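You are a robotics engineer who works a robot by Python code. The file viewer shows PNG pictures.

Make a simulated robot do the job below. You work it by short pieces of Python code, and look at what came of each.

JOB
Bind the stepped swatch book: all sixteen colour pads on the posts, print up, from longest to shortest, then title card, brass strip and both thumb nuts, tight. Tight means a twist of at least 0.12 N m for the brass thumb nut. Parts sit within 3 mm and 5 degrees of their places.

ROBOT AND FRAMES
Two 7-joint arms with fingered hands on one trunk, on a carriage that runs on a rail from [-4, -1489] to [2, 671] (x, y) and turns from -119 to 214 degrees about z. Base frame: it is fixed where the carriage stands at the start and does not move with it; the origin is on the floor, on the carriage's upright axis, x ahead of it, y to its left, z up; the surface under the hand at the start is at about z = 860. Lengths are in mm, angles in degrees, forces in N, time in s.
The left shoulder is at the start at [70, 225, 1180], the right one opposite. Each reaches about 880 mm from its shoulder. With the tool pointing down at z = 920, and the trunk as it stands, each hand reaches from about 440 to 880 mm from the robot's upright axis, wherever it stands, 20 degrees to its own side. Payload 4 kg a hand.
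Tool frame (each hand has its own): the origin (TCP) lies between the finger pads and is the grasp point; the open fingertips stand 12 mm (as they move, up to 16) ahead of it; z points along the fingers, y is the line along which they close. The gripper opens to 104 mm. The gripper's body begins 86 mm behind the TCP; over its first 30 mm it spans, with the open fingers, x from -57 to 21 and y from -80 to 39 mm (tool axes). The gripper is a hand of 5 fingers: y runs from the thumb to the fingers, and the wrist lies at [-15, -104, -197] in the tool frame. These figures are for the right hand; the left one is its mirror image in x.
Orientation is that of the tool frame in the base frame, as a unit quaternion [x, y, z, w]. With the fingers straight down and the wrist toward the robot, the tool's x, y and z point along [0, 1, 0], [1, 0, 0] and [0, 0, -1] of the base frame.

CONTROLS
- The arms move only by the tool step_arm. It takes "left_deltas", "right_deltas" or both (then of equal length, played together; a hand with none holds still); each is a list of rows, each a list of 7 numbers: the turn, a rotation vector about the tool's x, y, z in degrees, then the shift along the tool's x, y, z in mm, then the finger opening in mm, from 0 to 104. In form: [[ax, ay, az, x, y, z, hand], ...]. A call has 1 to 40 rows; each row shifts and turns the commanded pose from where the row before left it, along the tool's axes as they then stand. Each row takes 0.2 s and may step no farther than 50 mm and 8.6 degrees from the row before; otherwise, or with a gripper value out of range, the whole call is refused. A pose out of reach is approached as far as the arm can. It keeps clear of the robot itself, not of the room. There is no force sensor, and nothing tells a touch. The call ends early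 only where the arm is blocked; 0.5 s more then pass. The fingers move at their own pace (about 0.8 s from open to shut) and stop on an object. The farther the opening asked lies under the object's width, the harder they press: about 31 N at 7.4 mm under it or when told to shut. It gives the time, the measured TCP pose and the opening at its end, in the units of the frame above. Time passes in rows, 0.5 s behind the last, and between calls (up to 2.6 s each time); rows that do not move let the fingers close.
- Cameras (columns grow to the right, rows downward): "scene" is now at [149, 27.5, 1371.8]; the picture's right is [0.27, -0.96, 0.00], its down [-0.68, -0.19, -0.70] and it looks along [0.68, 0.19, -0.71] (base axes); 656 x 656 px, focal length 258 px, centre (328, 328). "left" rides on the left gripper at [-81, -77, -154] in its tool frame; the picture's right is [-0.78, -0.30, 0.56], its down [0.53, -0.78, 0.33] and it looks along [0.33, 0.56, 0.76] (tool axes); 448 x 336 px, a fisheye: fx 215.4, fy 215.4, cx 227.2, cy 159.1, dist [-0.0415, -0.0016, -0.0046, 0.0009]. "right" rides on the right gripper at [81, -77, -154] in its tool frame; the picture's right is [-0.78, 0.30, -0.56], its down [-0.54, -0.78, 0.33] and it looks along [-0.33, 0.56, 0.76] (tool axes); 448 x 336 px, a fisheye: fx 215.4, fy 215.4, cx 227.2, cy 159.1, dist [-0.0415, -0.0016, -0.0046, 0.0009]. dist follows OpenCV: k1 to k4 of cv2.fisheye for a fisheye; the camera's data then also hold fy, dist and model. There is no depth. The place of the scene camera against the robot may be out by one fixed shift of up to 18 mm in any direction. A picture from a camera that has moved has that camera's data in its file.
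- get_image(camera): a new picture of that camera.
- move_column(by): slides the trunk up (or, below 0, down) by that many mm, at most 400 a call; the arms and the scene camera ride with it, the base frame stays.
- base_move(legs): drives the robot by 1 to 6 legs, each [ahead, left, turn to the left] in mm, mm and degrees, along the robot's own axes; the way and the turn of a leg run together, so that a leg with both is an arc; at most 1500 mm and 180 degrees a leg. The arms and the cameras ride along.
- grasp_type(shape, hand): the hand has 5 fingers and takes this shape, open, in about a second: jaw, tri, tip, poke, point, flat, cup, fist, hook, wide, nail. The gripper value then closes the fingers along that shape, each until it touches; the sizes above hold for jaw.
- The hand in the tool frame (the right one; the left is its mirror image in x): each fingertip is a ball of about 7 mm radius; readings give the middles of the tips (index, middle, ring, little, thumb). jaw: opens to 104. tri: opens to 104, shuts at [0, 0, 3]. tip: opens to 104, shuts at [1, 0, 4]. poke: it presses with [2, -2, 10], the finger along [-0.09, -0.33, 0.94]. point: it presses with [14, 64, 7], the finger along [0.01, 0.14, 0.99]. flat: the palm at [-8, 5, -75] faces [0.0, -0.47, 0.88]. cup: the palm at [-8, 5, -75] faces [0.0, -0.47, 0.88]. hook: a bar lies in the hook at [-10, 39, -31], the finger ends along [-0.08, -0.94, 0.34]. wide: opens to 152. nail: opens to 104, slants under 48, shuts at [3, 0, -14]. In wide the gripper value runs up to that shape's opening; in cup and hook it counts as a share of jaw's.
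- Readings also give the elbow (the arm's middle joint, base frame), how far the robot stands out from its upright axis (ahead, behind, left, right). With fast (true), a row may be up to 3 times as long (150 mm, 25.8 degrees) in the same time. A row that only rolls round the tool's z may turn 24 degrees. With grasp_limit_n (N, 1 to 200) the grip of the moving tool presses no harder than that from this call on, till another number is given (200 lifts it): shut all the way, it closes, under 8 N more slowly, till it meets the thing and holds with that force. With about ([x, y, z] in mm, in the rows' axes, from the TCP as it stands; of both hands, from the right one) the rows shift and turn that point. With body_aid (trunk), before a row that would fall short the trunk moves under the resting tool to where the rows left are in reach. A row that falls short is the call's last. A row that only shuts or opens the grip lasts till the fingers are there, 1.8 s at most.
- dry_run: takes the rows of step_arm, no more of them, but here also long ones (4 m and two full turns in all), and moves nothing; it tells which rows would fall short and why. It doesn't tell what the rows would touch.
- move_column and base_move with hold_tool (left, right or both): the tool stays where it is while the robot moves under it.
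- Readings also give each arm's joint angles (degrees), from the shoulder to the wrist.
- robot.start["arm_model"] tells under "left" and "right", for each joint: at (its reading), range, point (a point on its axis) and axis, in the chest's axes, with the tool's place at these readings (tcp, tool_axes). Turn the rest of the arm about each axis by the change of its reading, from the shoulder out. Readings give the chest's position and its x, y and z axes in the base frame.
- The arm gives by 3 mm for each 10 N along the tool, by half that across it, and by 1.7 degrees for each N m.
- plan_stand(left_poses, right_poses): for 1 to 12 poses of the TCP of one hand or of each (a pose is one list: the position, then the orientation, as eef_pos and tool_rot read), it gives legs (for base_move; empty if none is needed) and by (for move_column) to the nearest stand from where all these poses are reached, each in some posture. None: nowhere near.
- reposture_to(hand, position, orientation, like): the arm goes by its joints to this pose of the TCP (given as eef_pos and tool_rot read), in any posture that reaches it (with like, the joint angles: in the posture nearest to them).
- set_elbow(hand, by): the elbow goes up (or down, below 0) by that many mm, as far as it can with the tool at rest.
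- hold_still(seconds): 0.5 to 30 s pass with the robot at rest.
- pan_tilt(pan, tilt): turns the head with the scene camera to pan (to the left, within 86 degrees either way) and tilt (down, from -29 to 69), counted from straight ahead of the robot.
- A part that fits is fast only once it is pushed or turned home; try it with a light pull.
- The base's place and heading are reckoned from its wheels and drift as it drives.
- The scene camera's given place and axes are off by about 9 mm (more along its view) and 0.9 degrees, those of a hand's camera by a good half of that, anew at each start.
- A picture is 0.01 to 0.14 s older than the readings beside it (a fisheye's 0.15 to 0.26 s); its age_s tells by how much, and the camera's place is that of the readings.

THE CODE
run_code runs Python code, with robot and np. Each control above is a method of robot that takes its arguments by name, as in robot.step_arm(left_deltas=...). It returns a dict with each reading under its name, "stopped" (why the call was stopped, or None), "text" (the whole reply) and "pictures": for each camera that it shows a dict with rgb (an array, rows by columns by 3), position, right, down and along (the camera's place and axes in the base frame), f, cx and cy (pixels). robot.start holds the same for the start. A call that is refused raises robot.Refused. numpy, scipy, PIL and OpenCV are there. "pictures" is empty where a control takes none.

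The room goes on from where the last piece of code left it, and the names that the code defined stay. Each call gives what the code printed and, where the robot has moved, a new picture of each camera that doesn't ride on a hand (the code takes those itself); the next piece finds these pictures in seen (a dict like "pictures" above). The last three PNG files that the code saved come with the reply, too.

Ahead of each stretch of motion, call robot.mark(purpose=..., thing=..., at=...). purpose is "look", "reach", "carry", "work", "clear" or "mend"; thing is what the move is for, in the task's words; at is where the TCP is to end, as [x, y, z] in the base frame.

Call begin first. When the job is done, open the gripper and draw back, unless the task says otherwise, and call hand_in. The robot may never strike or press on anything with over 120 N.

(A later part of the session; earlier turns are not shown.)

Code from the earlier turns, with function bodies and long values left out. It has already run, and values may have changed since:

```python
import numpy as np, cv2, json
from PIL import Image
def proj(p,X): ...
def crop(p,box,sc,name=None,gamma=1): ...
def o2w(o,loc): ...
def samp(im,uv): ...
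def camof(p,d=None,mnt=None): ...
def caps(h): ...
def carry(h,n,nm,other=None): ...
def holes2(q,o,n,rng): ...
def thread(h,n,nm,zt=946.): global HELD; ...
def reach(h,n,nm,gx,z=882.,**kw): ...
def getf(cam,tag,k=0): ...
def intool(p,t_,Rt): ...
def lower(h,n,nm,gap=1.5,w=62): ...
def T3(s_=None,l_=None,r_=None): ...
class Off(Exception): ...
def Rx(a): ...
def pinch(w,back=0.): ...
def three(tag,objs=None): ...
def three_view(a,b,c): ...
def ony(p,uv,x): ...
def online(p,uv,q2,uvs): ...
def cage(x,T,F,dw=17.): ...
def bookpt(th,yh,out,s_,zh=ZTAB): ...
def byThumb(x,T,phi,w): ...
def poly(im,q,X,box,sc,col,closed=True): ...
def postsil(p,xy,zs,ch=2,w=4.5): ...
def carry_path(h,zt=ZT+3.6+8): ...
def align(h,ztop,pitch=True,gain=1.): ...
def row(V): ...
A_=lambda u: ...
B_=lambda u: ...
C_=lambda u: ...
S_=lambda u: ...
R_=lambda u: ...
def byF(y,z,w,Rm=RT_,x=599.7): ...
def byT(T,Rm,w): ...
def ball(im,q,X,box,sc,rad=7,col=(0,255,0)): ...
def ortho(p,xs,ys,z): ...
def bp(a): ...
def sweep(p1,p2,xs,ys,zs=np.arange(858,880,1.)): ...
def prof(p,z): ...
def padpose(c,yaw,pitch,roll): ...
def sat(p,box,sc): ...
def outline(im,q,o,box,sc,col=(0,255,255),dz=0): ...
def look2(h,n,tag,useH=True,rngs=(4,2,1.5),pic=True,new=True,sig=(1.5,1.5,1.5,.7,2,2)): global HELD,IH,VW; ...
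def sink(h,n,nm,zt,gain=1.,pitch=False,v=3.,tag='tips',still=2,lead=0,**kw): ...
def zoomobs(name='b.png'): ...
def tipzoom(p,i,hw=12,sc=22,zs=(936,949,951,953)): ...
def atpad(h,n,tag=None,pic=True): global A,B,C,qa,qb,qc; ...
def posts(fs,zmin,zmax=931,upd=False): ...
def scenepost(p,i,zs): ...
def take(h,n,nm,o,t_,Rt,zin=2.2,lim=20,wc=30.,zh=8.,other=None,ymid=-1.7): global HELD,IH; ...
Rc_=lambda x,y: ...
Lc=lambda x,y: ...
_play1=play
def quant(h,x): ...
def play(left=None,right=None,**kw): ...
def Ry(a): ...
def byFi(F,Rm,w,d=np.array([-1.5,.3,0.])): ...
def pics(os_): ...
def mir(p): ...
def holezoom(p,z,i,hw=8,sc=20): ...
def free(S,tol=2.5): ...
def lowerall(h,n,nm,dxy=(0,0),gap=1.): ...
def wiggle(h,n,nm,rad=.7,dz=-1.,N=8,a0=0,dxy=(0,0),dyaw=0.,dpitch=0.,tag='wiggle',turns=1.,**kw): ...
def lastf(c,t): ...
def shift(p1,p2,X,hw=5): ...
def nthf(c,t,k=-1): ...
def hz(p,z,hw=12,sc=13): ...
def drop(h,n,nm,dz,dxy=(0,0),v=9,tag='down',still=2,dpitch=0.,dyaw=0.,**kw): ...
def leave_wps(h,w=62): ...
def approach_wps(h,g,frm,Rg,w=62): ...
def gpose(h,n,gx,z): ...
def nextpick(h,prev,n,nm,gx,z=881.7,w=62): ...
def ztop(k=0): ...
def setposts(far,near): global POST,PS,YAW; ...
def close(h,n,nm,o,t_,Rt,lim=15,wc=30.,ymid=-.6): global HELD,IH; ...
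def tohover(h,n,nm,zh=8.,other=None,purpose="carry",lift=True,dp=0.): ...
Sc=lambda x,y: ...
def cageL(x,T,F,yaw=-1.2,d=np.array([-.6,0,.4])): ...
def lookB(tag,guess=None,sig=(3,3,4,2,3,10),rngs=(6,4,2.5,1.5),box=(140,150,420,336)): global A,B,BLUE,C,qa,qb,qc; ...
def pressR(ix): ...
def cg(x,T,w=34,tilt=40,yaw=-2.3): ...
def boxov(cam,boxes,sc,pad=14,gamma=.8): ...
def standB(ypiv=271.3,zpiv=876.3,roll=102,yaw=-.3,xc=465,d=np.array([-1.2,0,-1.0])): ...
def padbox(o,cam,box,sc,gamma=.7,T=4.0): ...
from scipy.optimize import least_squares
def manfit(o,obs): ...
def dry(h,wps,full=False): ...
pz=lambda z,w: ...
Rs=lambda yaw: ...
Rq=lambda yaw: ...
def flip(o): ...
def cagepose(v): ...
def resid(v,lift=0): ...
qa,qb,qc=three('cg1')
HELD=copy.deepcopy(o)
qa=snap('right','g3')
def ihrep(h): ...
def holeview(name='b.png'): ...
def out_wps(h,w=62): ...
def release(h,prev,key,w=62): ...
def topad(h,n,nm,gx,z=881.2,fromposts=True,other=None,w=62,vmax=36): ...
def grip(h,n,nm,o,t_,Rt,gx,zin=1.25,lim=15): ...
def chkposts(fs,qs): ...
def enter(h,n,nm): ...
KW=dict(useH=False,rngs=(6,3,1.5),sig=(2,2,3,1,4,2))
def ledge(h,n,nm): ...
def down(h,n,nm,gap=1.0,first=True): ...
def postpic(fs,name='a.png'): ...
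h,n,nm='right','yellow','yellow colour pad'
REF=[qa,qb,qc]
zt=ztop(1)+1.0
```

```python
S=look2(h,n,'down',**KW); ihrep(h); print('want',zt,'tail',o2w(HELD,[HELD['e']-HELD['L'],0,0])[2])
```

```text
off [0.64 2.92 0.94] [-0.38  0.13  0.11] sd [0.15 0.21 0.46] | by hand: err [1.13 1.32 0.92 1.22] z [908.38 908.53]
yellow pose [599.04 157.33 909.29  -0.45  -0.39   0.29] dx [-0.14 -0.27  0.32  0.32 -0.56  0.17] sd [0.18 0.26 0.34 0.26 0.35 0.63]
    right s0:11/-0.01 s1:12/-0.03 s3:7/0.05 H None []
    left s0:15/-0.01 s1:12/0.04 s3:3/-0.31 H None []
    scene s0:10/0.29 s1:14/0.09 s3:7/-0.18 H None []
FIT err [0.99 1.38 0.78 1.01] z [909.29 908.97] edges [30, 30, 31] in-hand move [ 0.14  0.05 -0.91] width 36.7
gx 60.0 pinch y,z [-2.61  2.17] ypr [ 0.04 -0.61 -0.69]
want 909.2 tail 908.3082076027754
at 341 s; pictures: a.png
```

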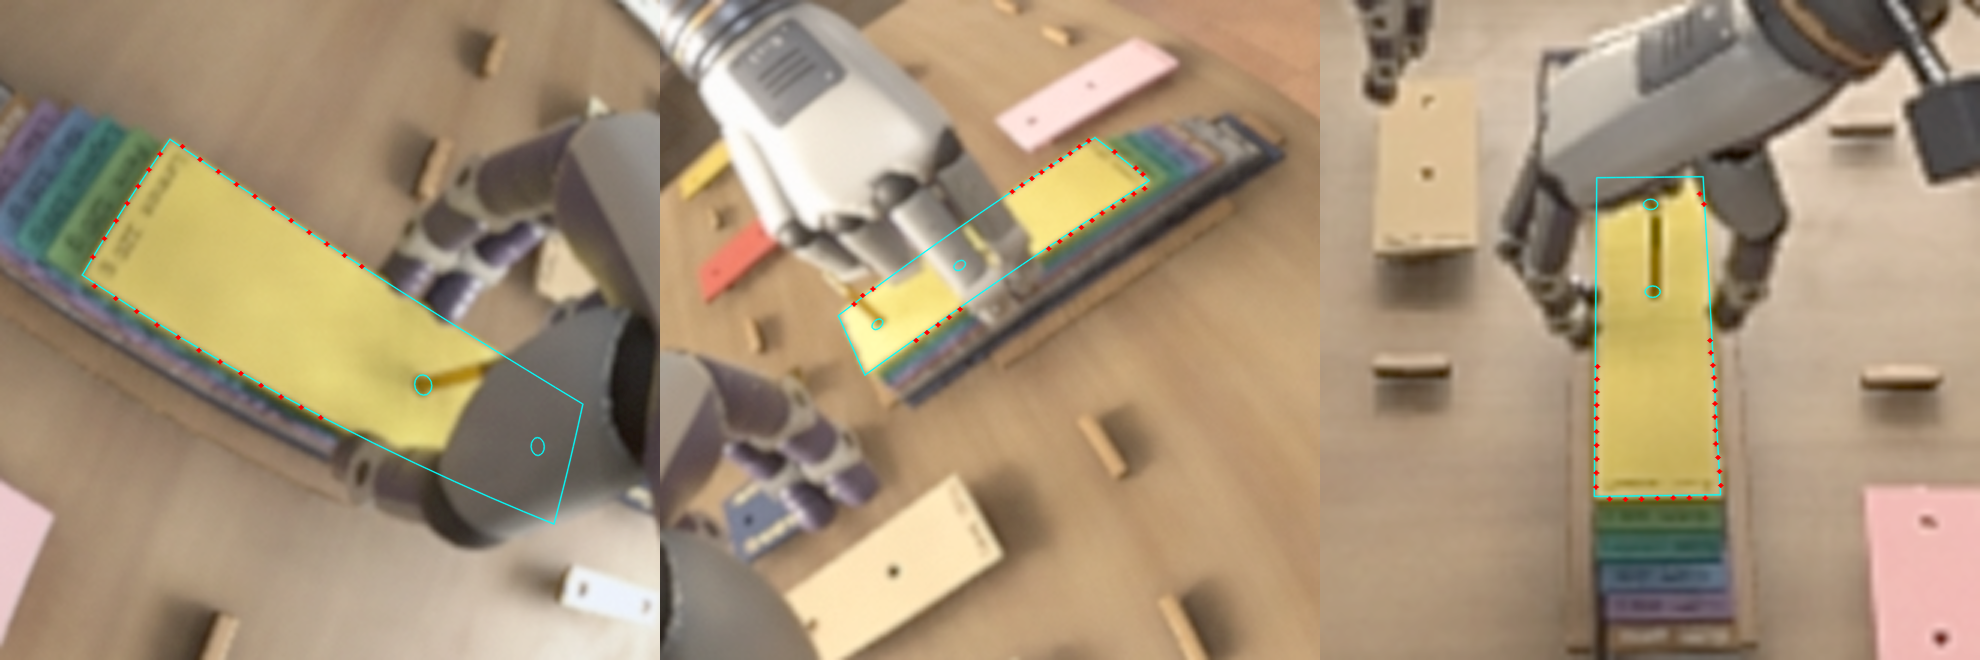

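```python
_play1.__defaults__=(None,None,4.5)
release('right','yellow colour pad','yellow')
h,n,nm='right','gold','gold colour pad'
o,t_,Rt=topad(h,n,nm,58,z=881.0)
chkposts([qa,qb],qc)
for i in (0,1):
    for f1,f2 in((REF[1],qb),(REF[2],qc)): print(i,f1['cam'],shift(f1,f2,np.r_[PS[i],945],4))
postpic([REF[2],qc],'b.png')
```

```text
right cmd [538.44 157.51 910.1 ] err [1.26 2.59 2.1 ] rot [-0.22  0.02 -0.05] w 63.7 t 342.3 n 1
right cmd [ 640.03 -198.98  881.6 ] err [-0.33  1.28  2.1 ] rot [ 0.11  0.11 -0.22] w 63.7 t 346.7 n 21
right at gold d [-1.96 -0.28 -0.09 -0.01 -0.03  0.07] sd [0.25 0.28 0.47 0.11 0.16 0.07] n 89 rms 0.49
left at gold d [ 1.22 -0.25  0.49  0.03 -0.07 -0.04] sd [0.31 0.23 0.4  0.08 0.08 0.05] n 129 rms 0.29
scene at gold d [-0.19  0.27 -0.22 -0.   -0.01 -0.05] sd [0.54 0.57 0.51 0.04 0.06 0.04] n 268 rms 0.27
off [-2.38 -0.03  1.16]
gold pose [ 696.61 -200.56  880.1    -0.34   -0.02   -0.03] dx [ 0.19 -0.06  0.04  0.01 -0.02 -0.03] sd [0.32 0.19 0.23 0.35 0.18 0.29]
    right s0:10/-0.01 s1:11/0.12 s3:7/-0.01 H None []
    left s2:6/0.04 s3:7/0.01 H None []
    scene s0:14/0.03 s1:21/-0.01 s3:7/0.21 H None []
in hand [-58.97  -1.19   2.67]
post 0 shift [-0.03 -0.01]  left(7) -0.03 along (0.98,0.21);
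post 1 shift [-0.04 -0.  ]  left(4) -0.04 along (1.00,0.00);
scene y: far -0.14 [ 0.1  0.2  0.1 -0.1 -0.2 -0.3 -0.3 -0.3]  near -0.12 [-0.1 -0.1 -0.1 -0.2 -0.2 -0.2 -0.2 -0.2]
0 left (array([-0.15,  0.37]), np.float32(0.032668877))
0 scene (array([-0.31,  0.04]), np.float32(0.038503766))
1 left (array([ 0.22, -0.03]), np.float32(0.034541357))
1 scene (array([-0.48,  0.26]), np.float32(0.17715146))
at 347 s; pictures: scene, a.png, b.png
```

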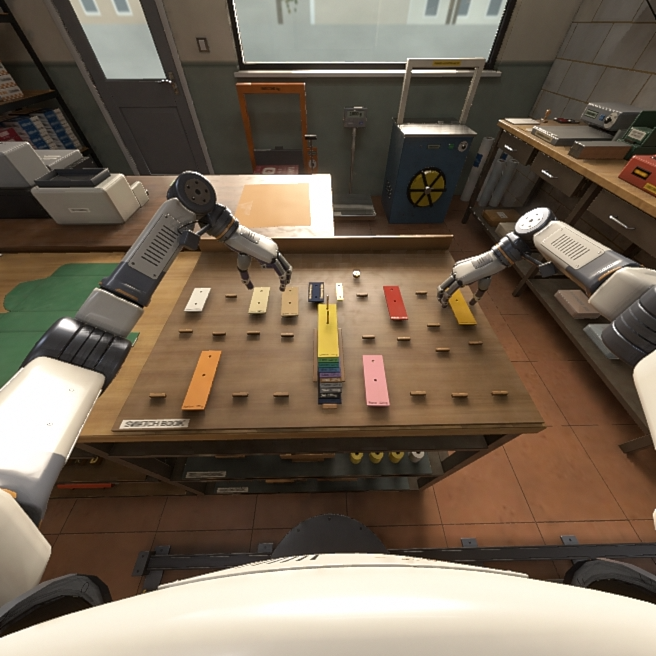

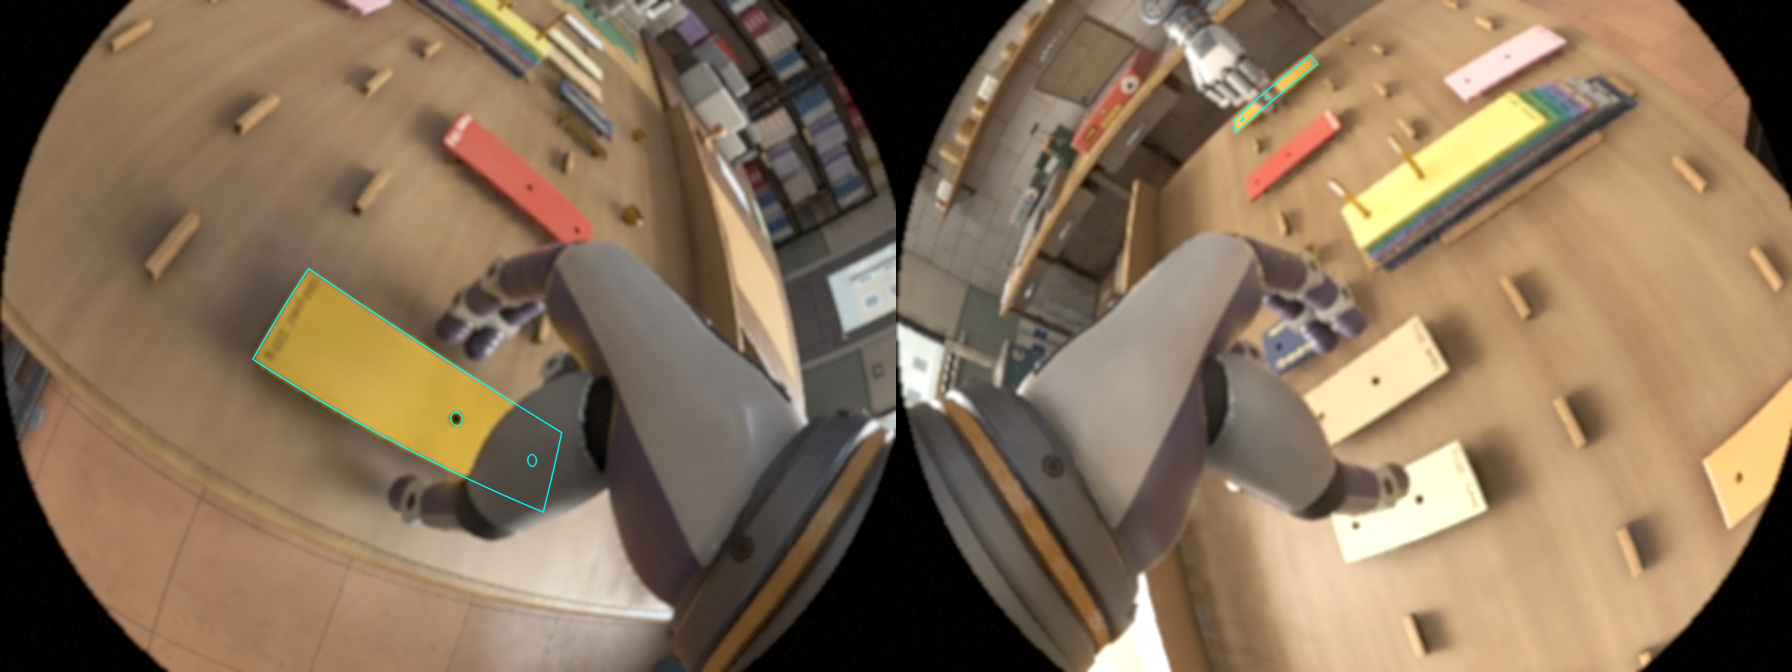

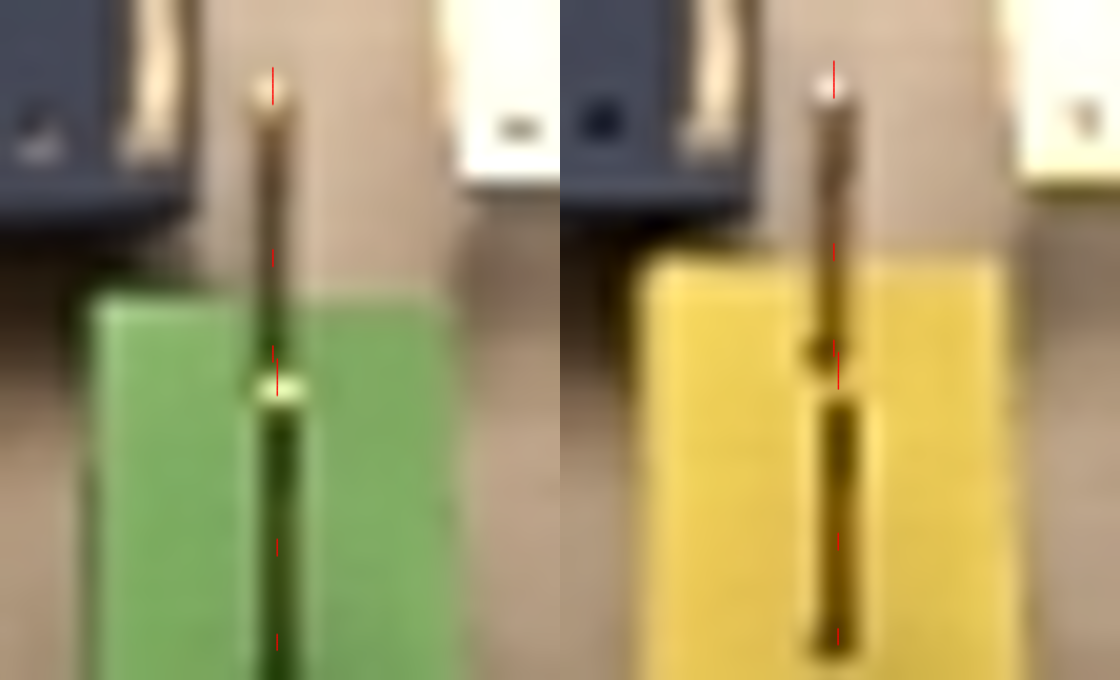

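```python
REF=[qa,qb,qc]
grip(h,n,nm,o,t_,Rt,58,zin=1.25)
S=tohover(h,n,nm,zh=16); ihrep(h); holeview()
```

```text
trim [ 0.    0.39 -1.44]
right cmd [ 640.03 -198.59  880.16] err [-0.03  0.89  1.24] rot [ 0.    0.11 -0.22] w 63.7 t 347.4 n 3
now [-1.31 -1.85  1.08]
right cmd [ 640.03 -198.59  880.16] err [-0.03  0.79  1.24] rot [ 0.11  0.11 -0.22] w 39.5 t 348.7 n 1
[[9.4, 25.6, 4.4], [-8.7, 25.7, 3.3], [-23.6, -7.7, -61.0], [-36.2, -7.2, -66.5], [0.0, -28.8, 3.9]]
right cmd [539.88 156.68 972.42] err [-0.58  0.72  2.38] rot [ 0.23 -0.   -0.03] w 39.2 t 353.0 n 20
off [-0.43  2.28  2.2 ] [ 0.17 -0.02  0.01] sd [0.26 0.31 0.42] | by hand: err [0.67 0.49 0.46 0.49] z [973.65 973.56]
gold pose [598.25 156.02 973.45  -0.52   0.41   1.43] dx [-0.47 -0.8   0.34  0.36  0.52  1.24] sd [0.17 0.15 0.18 0.2  0.19 0.56]
    right s0:10/-0.05 s1:11/-0.58 s3:6/0.60 H [1.] [-0.44 -0.02]
    left s0:11/0.20 s1:14/-0.14 s2:7/0.51 s3:1/1.13 H [0.] [-0.43  0.  ]
    scene s0:11/-0.13 s1:13/0.03 s3:7/-0.92 H None []
FIT err [ 0.2   0.07 -0.01 -0.25] z [973.45 973.8 ] edges [27, 33, 31] in-hand move [ 0.46 -0.44  0.2 ] width 39.2
gx 58.8 pinch y,z [-2.42  0.74] ypr [-0.47  0.42 -1.27]
at 353 s; pictures: scene, a.png, b.png
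```

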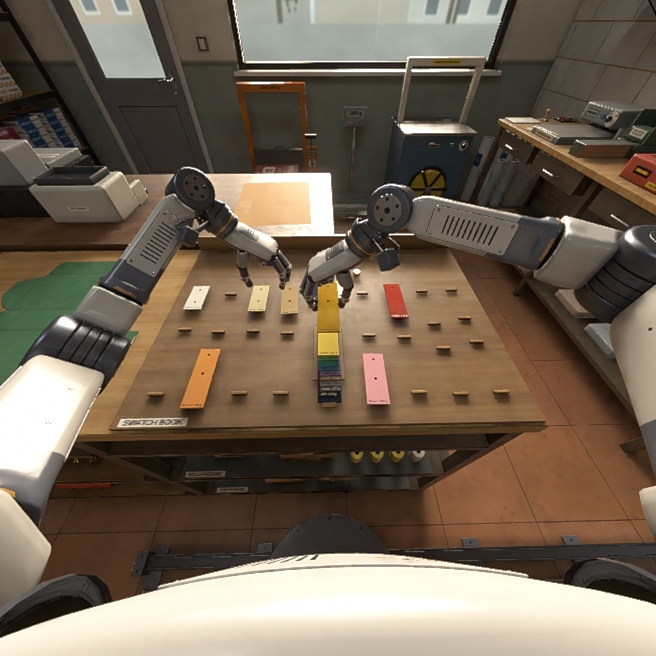

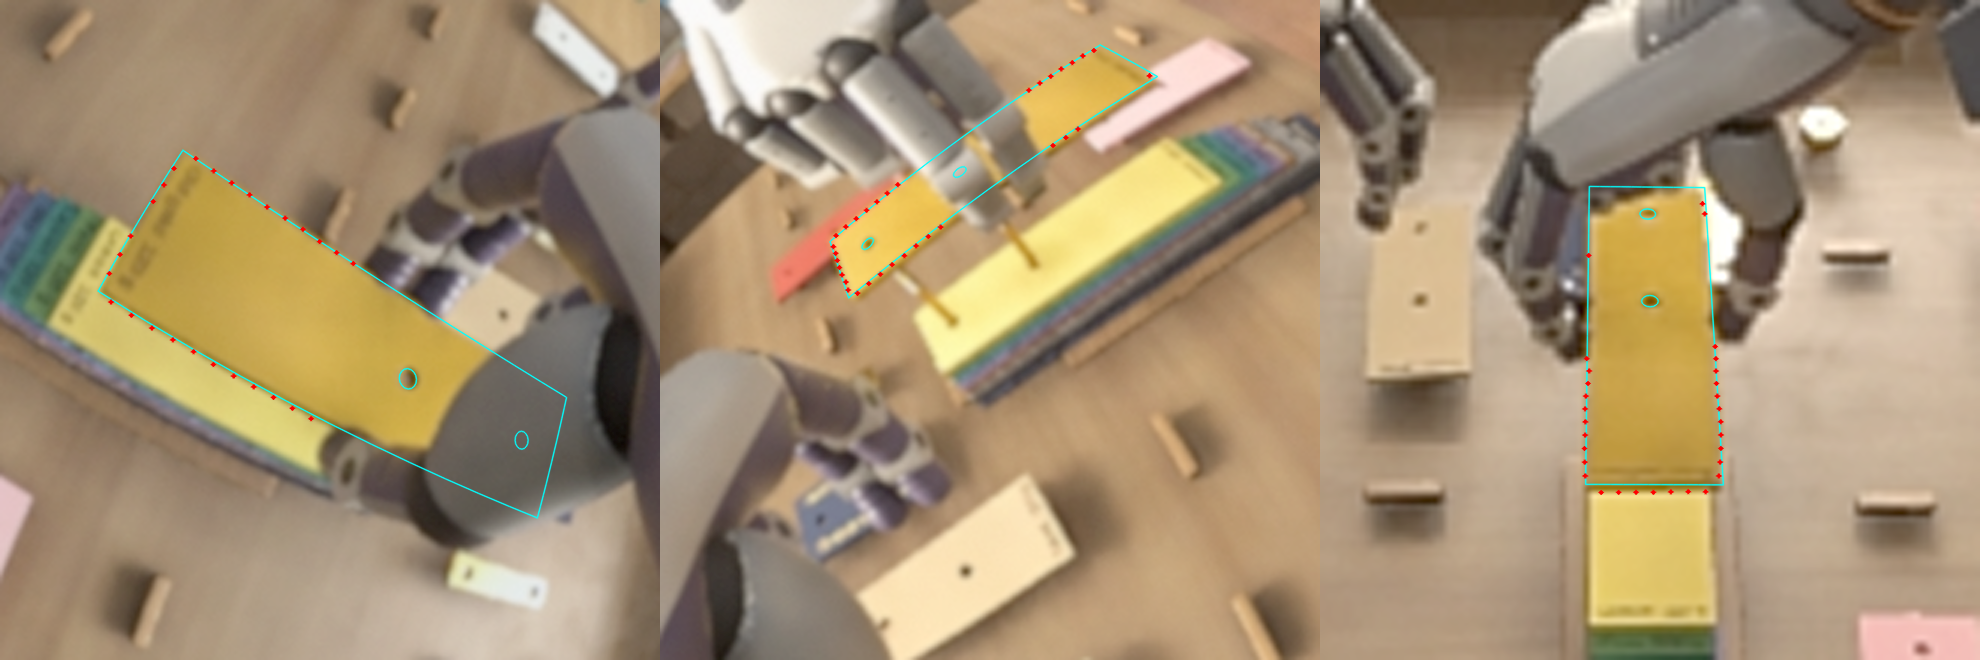

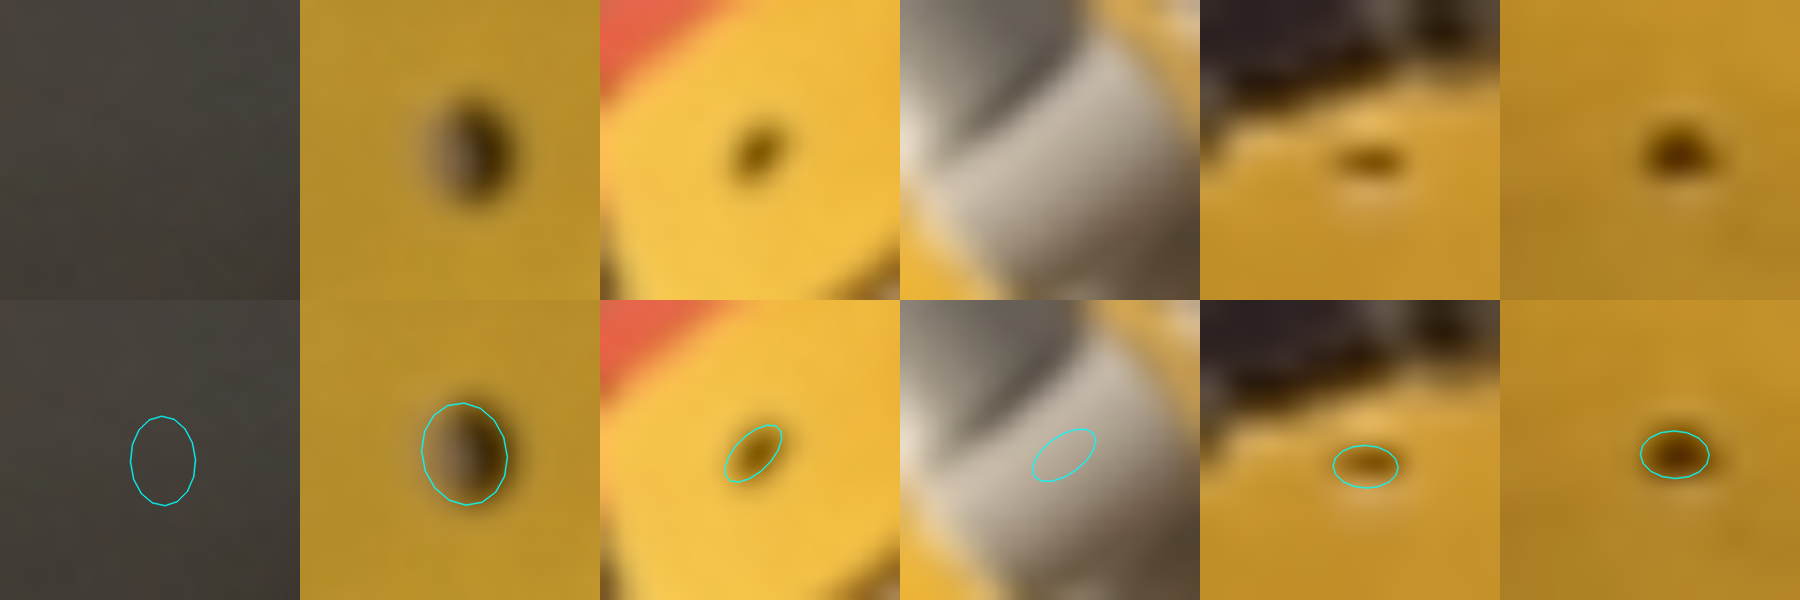

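```python
S,ok=enter(h,n,nm); print(ok)
```

```text
corr [ -0.08   0.32 -17.07] [-0.01 -0.41 -0.37]
right cmd [539.8  157.   955.35] err [-0.9   1.6   1.85] rot [ 0.23 -0.05 -0.23] w 39.2 t 354.0 n 5
off [-1.13  2.23  1.68] [ 0.21 -0.04 -0.1 ] sd [0.21 0.28 0.41] | by hand: err [-0.6  -0.17 -0.8  -0.07] z [956.3  956.28]
gold pose [597.61 155.95 956.83  -0.93  -0.3    1.33] dx [ 0.16  0.09  0.25  0.08 -0.28 -0.15] sd [0.17 0.15 0.17 0.19 0.2  0.54]
    right s0:10/-0.00 s1:11/-0.92 s3:6/0.40 H [1.] [-0.39 -0.03]
    left s0:16/0.33 s1:15/-0.24 s2:7/0.75 s3:6/0.62 H [0.] [-0.41  0.06]
    scene s0:11/-0.29 s1:12/0.47 s3:7/-0.93 H None []
FIT err [-0.44  0.   -0.65  0.03] z [956.83 956.58] edges [27, 44, 30] in-hand move [-0.16  0.17 -0.53] width 39.2
corr [ 0.54 -0.04 -5.3 ] [0.   0.   0.03]
right cmd [540.34 156.96 950.04] err [-0.24  0.94  2.86] rot [ 0.23 -0.05 -0.27] w 38.3 t 355.3 n 6
off [-0.34  2.06  1.03] [ 0.2  -0.17 -0.09] sd [0.2  0.27 0.41] | by hand: err [ 0.89 -0.15  0.69 -0.17] z [951.01 950.66]
gold pose [598.56 155.06 950.78  -1.18  -0.42   1.89] dx [-0.37 -0.42 -0.23 -0.31  0.01  0.57] sd [0.29 0.28 0.25 0.31 0.29 0.58]
    right s0:10/-0.07 s1:11/-0.80 s3:4/0.07 H None []
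    left s0:15/0.26 s1:14/-0.24 s2:7/0.36 s3:6/0.81 H None []
    scene s0:11/-0.49 s1:11/0.49 s3:2/-0.77 H None []
FIT err [ 0.51 -0.89  0.31 -0.65] z [950.78 950.43] edges [25, 42, 24] in-hand move [ 0.36 -0.75  0.23] width 38.3
gx 58.6 pinch y,z [-2.76  0.72] ypr [-0.24  0.15 -1.69]
True
at 355 s; pictures: scene, a.png, b.png
```

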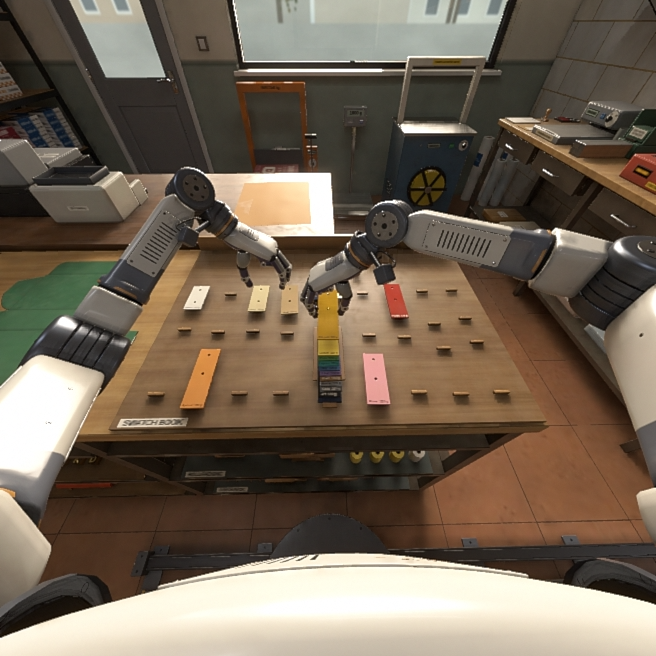

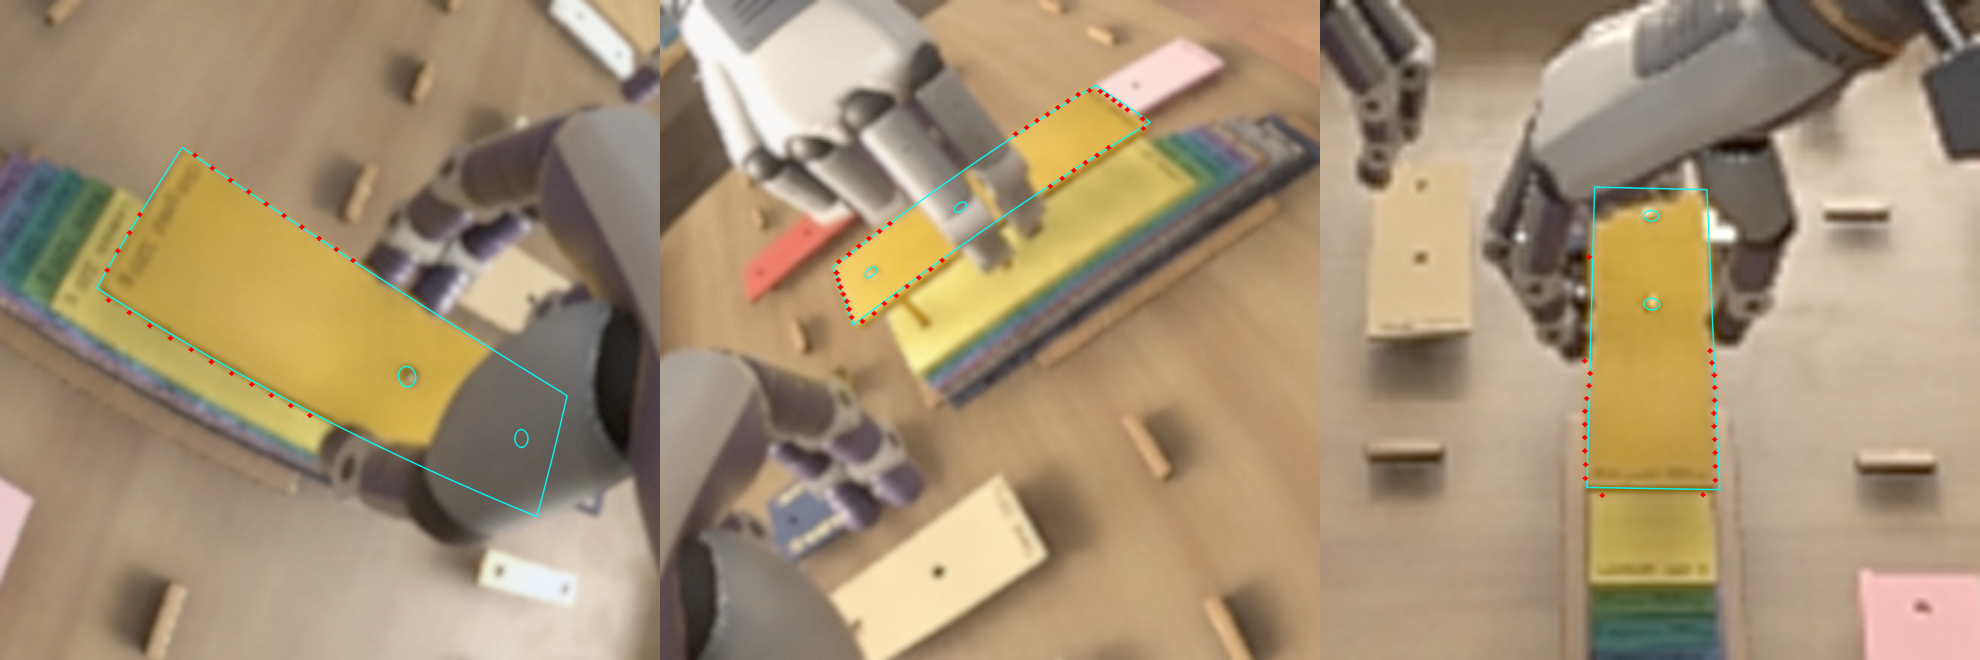

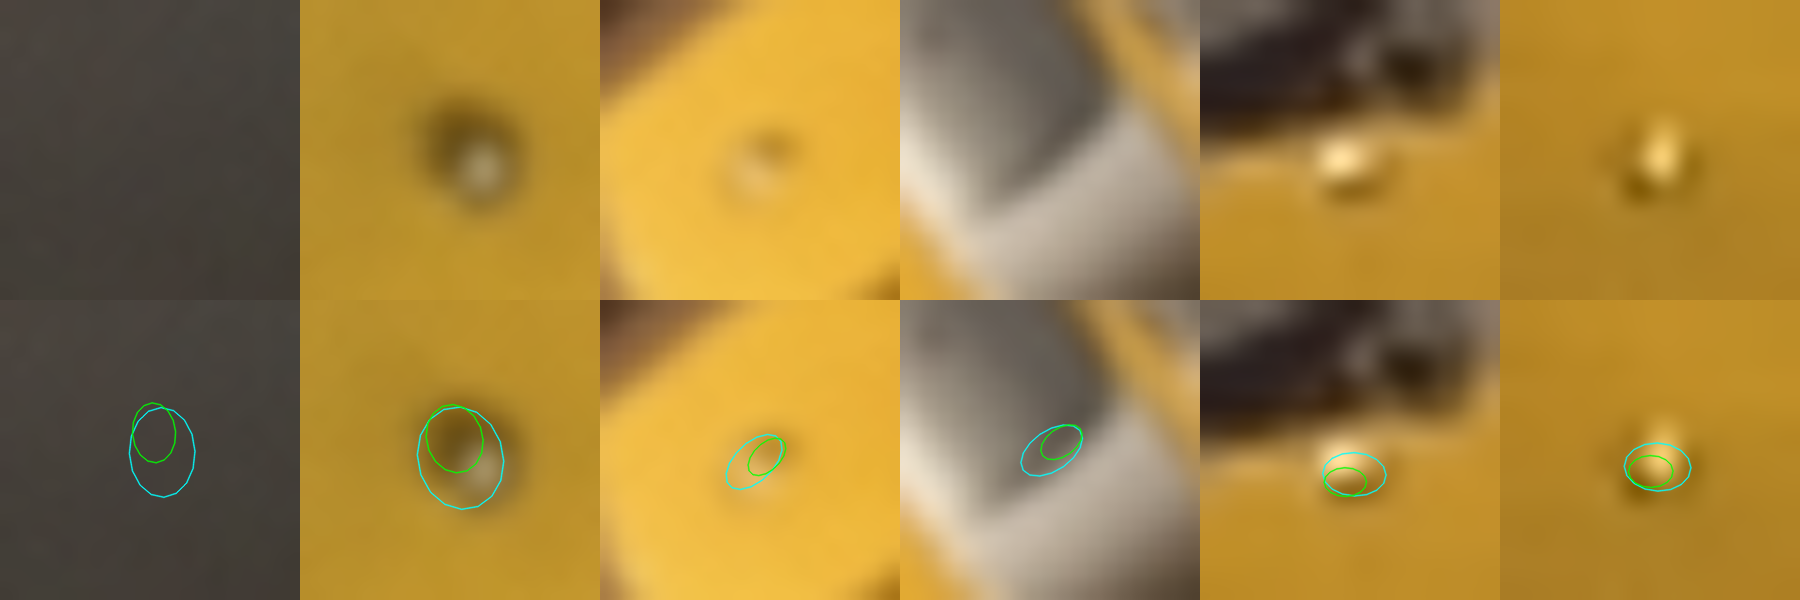

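```python
S=sink(h,n,nm,936.0,gain=.5,v=6,tag='ledge',**KW); ihrep(h); holeview()
```

```text
corr [ -0.22   0.3  -14.6 ] [-0.   -0.    0.15]
right cmd [540.13 157.26 935.44] err [0.27 1.34 1.66] rot [ 0.23 -0.05 -0.41] w 38.3 t 356.4 n 5
off [-0.37  2.57  1.47] [ 0.18 -0.19 -0.2 ] sd [0.18 0.24 0.4 ] | by hand: err [ 0.28 -0.06  0.08  0.17] z [936.65 936.27]
gold pose [599.07 155.13 938.3   -1.86  -2.43   0.92] dx [ 0.81 -0.04 -0.38 -0.7  -1.98 -0.95] sd [0.2  0.28 0.28 0.3  0.31 0.62]
    right s0:10/0.19 s1:11/1.15 s3:6/0.49 H None []
    left s0:17/0.19 s1:11/-0.06 s2:7/0.65 s3:6/-0.23 H None []
    scene s0:10/-0.28 s1:12/-0.29 s3:6/0.59 H None []
FIT err [ 1.02 -0.82  0.87 -0.  ] z [938.3  936.25] edges [27, 41, 28] in-hand move [-0.77 -0.73 -1.65] width 38.3
gx 59.4 pinch y,z [-2.78  1.13] ypr [ 0.45 -1.83 -0.73]
at 356 s; pictures: scene, a.png, b.png
```

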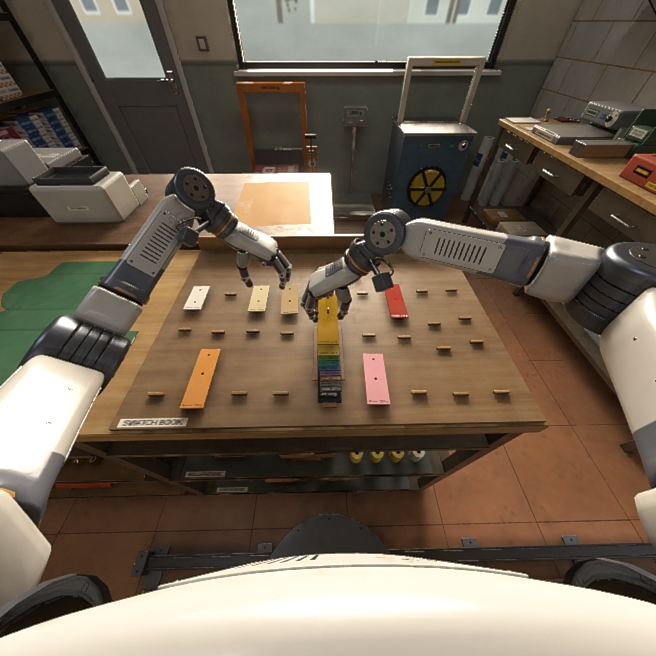

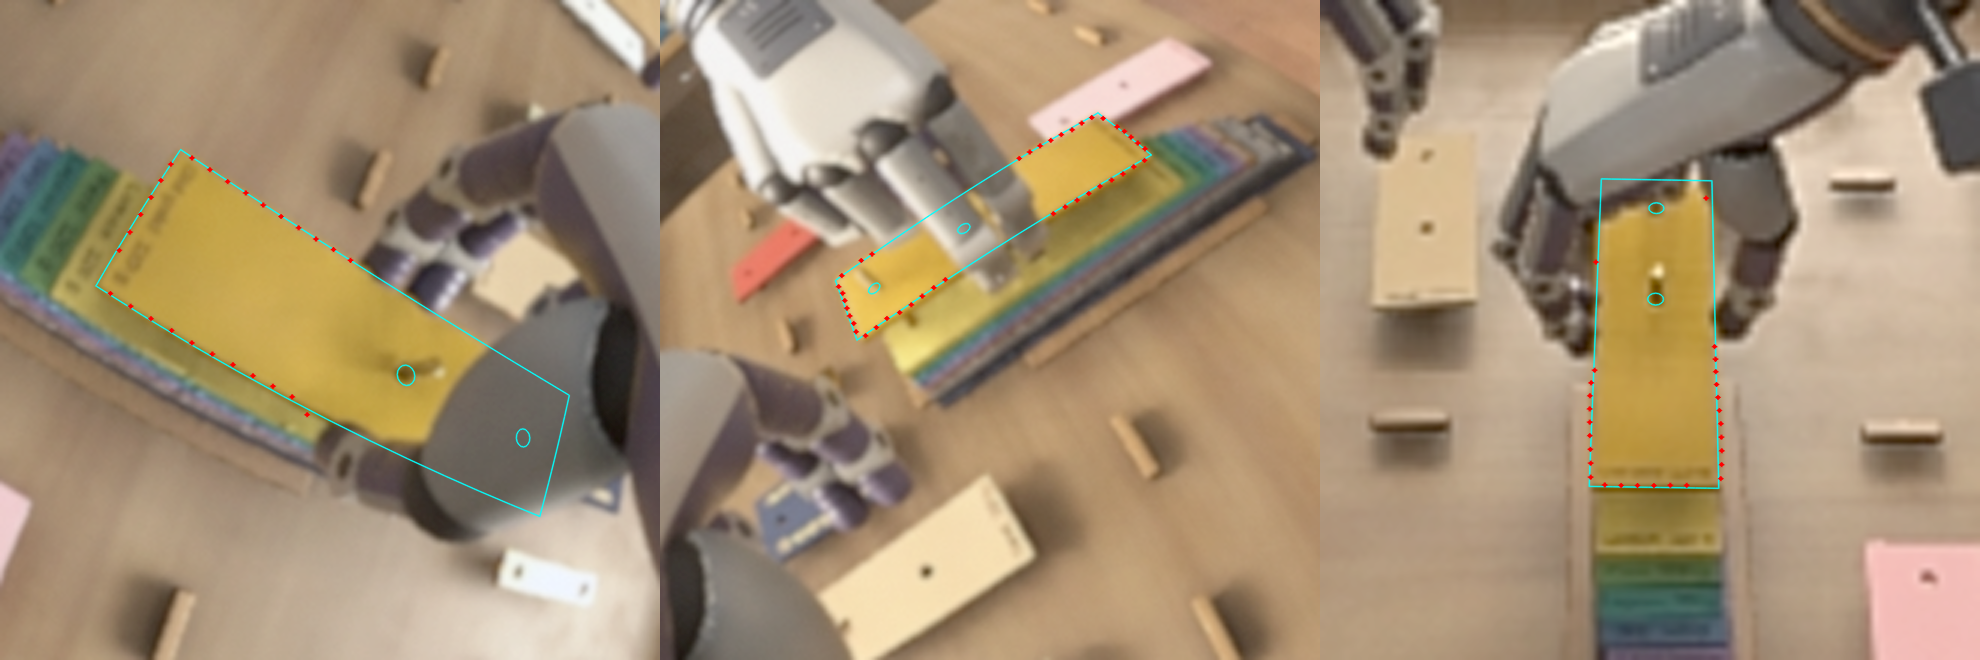

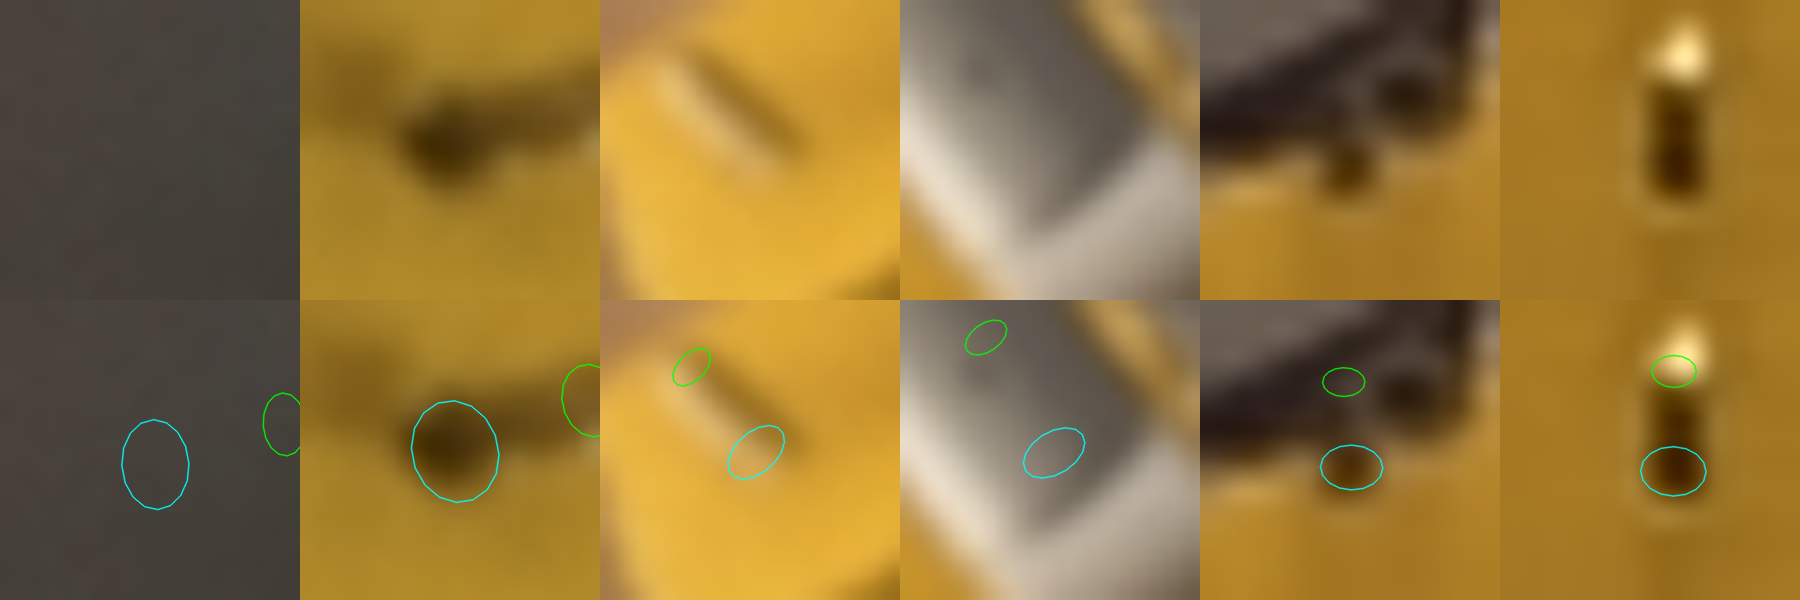

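```python
def pxshift(p1,p2,u,hw=8):
    g=np.arange(-hw,hw+.1,.5); U=np.stack(np.meshgrid(g,g),-1)
    for p in(p1,p2): p.setdefault('imf',p['rgb'].astype(np.float32))
    def nz(a): a=np.log(a+8); return a-a.mean((0,1))
    a=nz(samp(p1['imf'],u+U)); o_=least_squares(lambda x:(nz(samp(p2['imf'],u+U+x))-a).ravel(),[0,0],jac='3-point',diff_step=None)
    return o_.x,np.sqrt(np.mean(o_.fun**2))
f0=getf('right','hover',-1); f1=VW[0]
q=camof(f1)
for s in (-10,10):
    X=o2w(HELD,[HELD['e']-HELD['L']+6,s,0]); u=proj(q,X); print(u,pxshift(f0,f1,u,4), 'px per mm up',proj(q,X+[0,0,1])-u,'y',proj(q,X+[0,1,0])-u,'x',proj(q,X+[1,0,0])-u)
box=(130,130,290,270)
Image.fromarray(np.hstack([crop(f0,box,6),crop(f1,box,6)])).save('a.png')
```

```text
[140.12 171.37] (array([-0.86,  0.99]), np.float32(0.022317838)) px per mm up [ 0.29 -0.37] y [ 0.58 -1.08] x [1.11 0.69]
[152.33 150.99] (array([-0.7 ,  1.36]), np.float32(0.018771293)) px per mm up [ 0.35 -0.46] y [ 0.56 -0.98] x [1.04 0.67]
at 356 s; pictures: a.png
```

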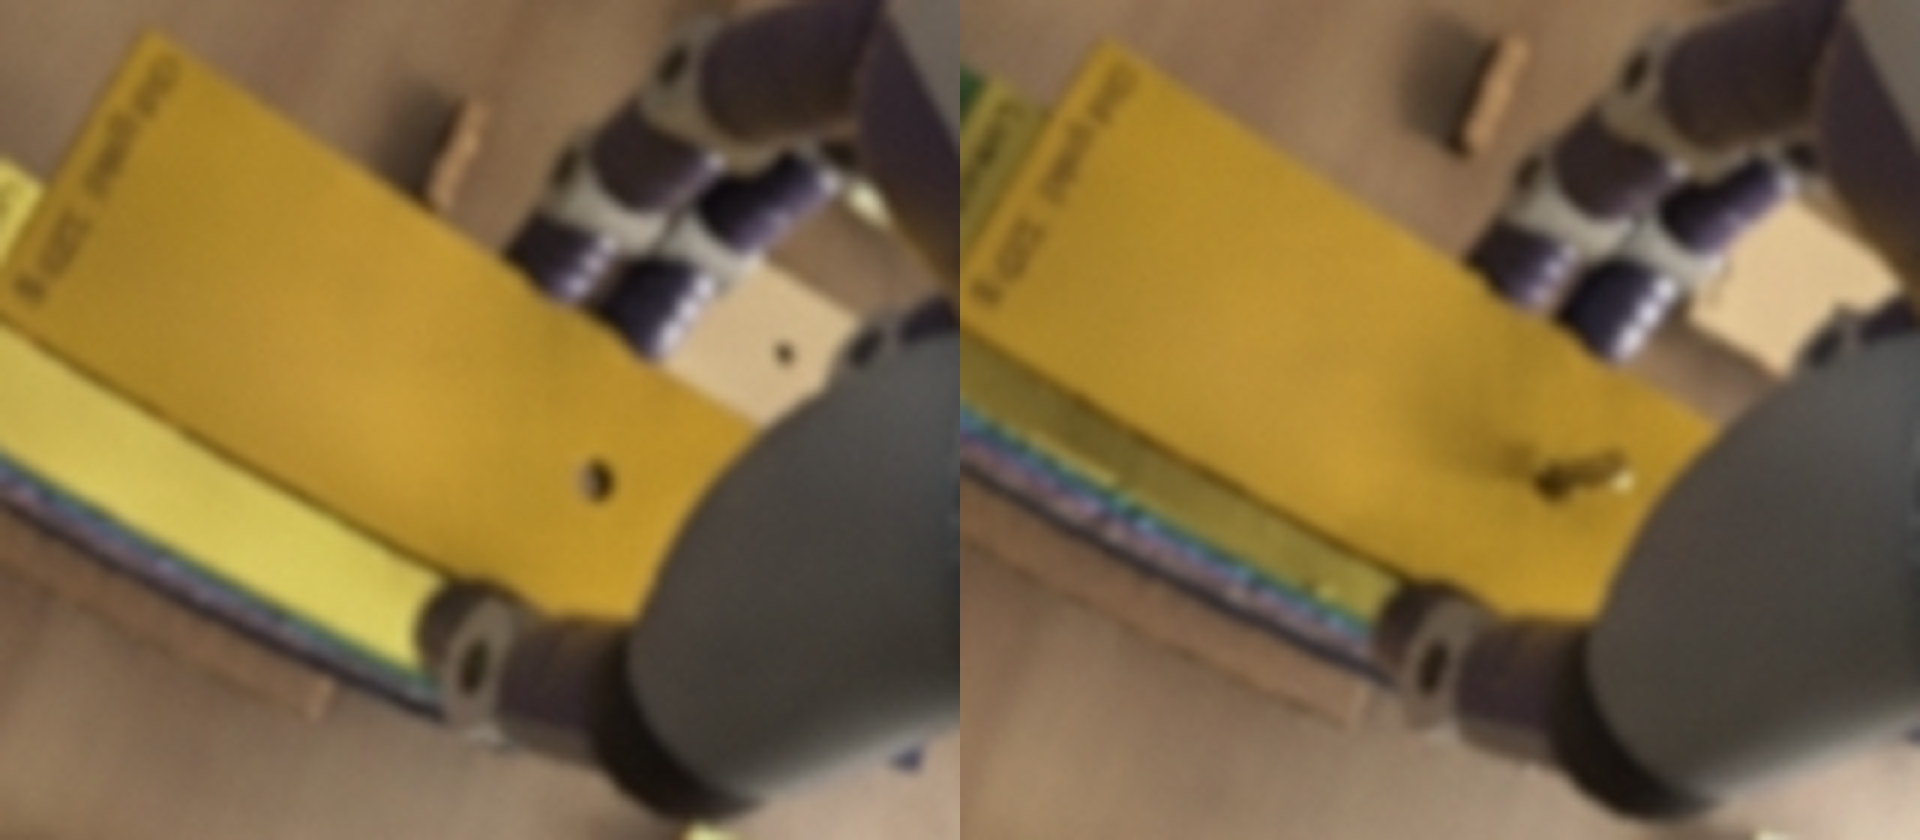

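```python
S=sink(h,n,nm,931.8,gain=.7,pitch=True,lead=1,v=1.3,tag='past',**KW); ihrep(h); holeview()
```

```text
corr [-0.7  -0.13 -4.43] [0.05 1.7  0.67]
right cmd [539.43 157.13 931.02] err [0.27 2.07 2.28] rot [ 0.08 -0.03 -0.28] w 38.3 t 357.9 n 7
off [-0.41  2.58  1.1 ] [ 0.16 -0.   -0.16] sd [0.2  0.26 0.51] | by hand: err [ 0.33 -0.19  0.13  0.02] z [931.55 931.09]
gold pose [598.39 155.88 930.65  -1.17   0.29  -0.1 ] dx [ 0.01  0.16 -0.03 -0.03  0.83 -0.99] sd [0.17 0.26 0.28 0.29 0.32 0.63]
    right s0:10/0.19 s1:11/0.43 s3:7/0.27 H None []
    left s0:15/0.41 s1:11/-0.02 s2:7/0.58 s3:6/-0.33 H None []
    scene s0:10/-0.58 s1:12/-0.14 s3:7/0.54 H None []
FIT err [ 0.34 -0.07  0.14  0.17] z [930.65 930.89] edges [28, 39, 29] in-hand move [-0.03  0.12  0.89] width 38.3
gx 59.4 pinch y,z [-2.62  1.16] ypr [ 0.49 -1.    0.27]
at 358 s; pictures: scene, a.png, b.png
```

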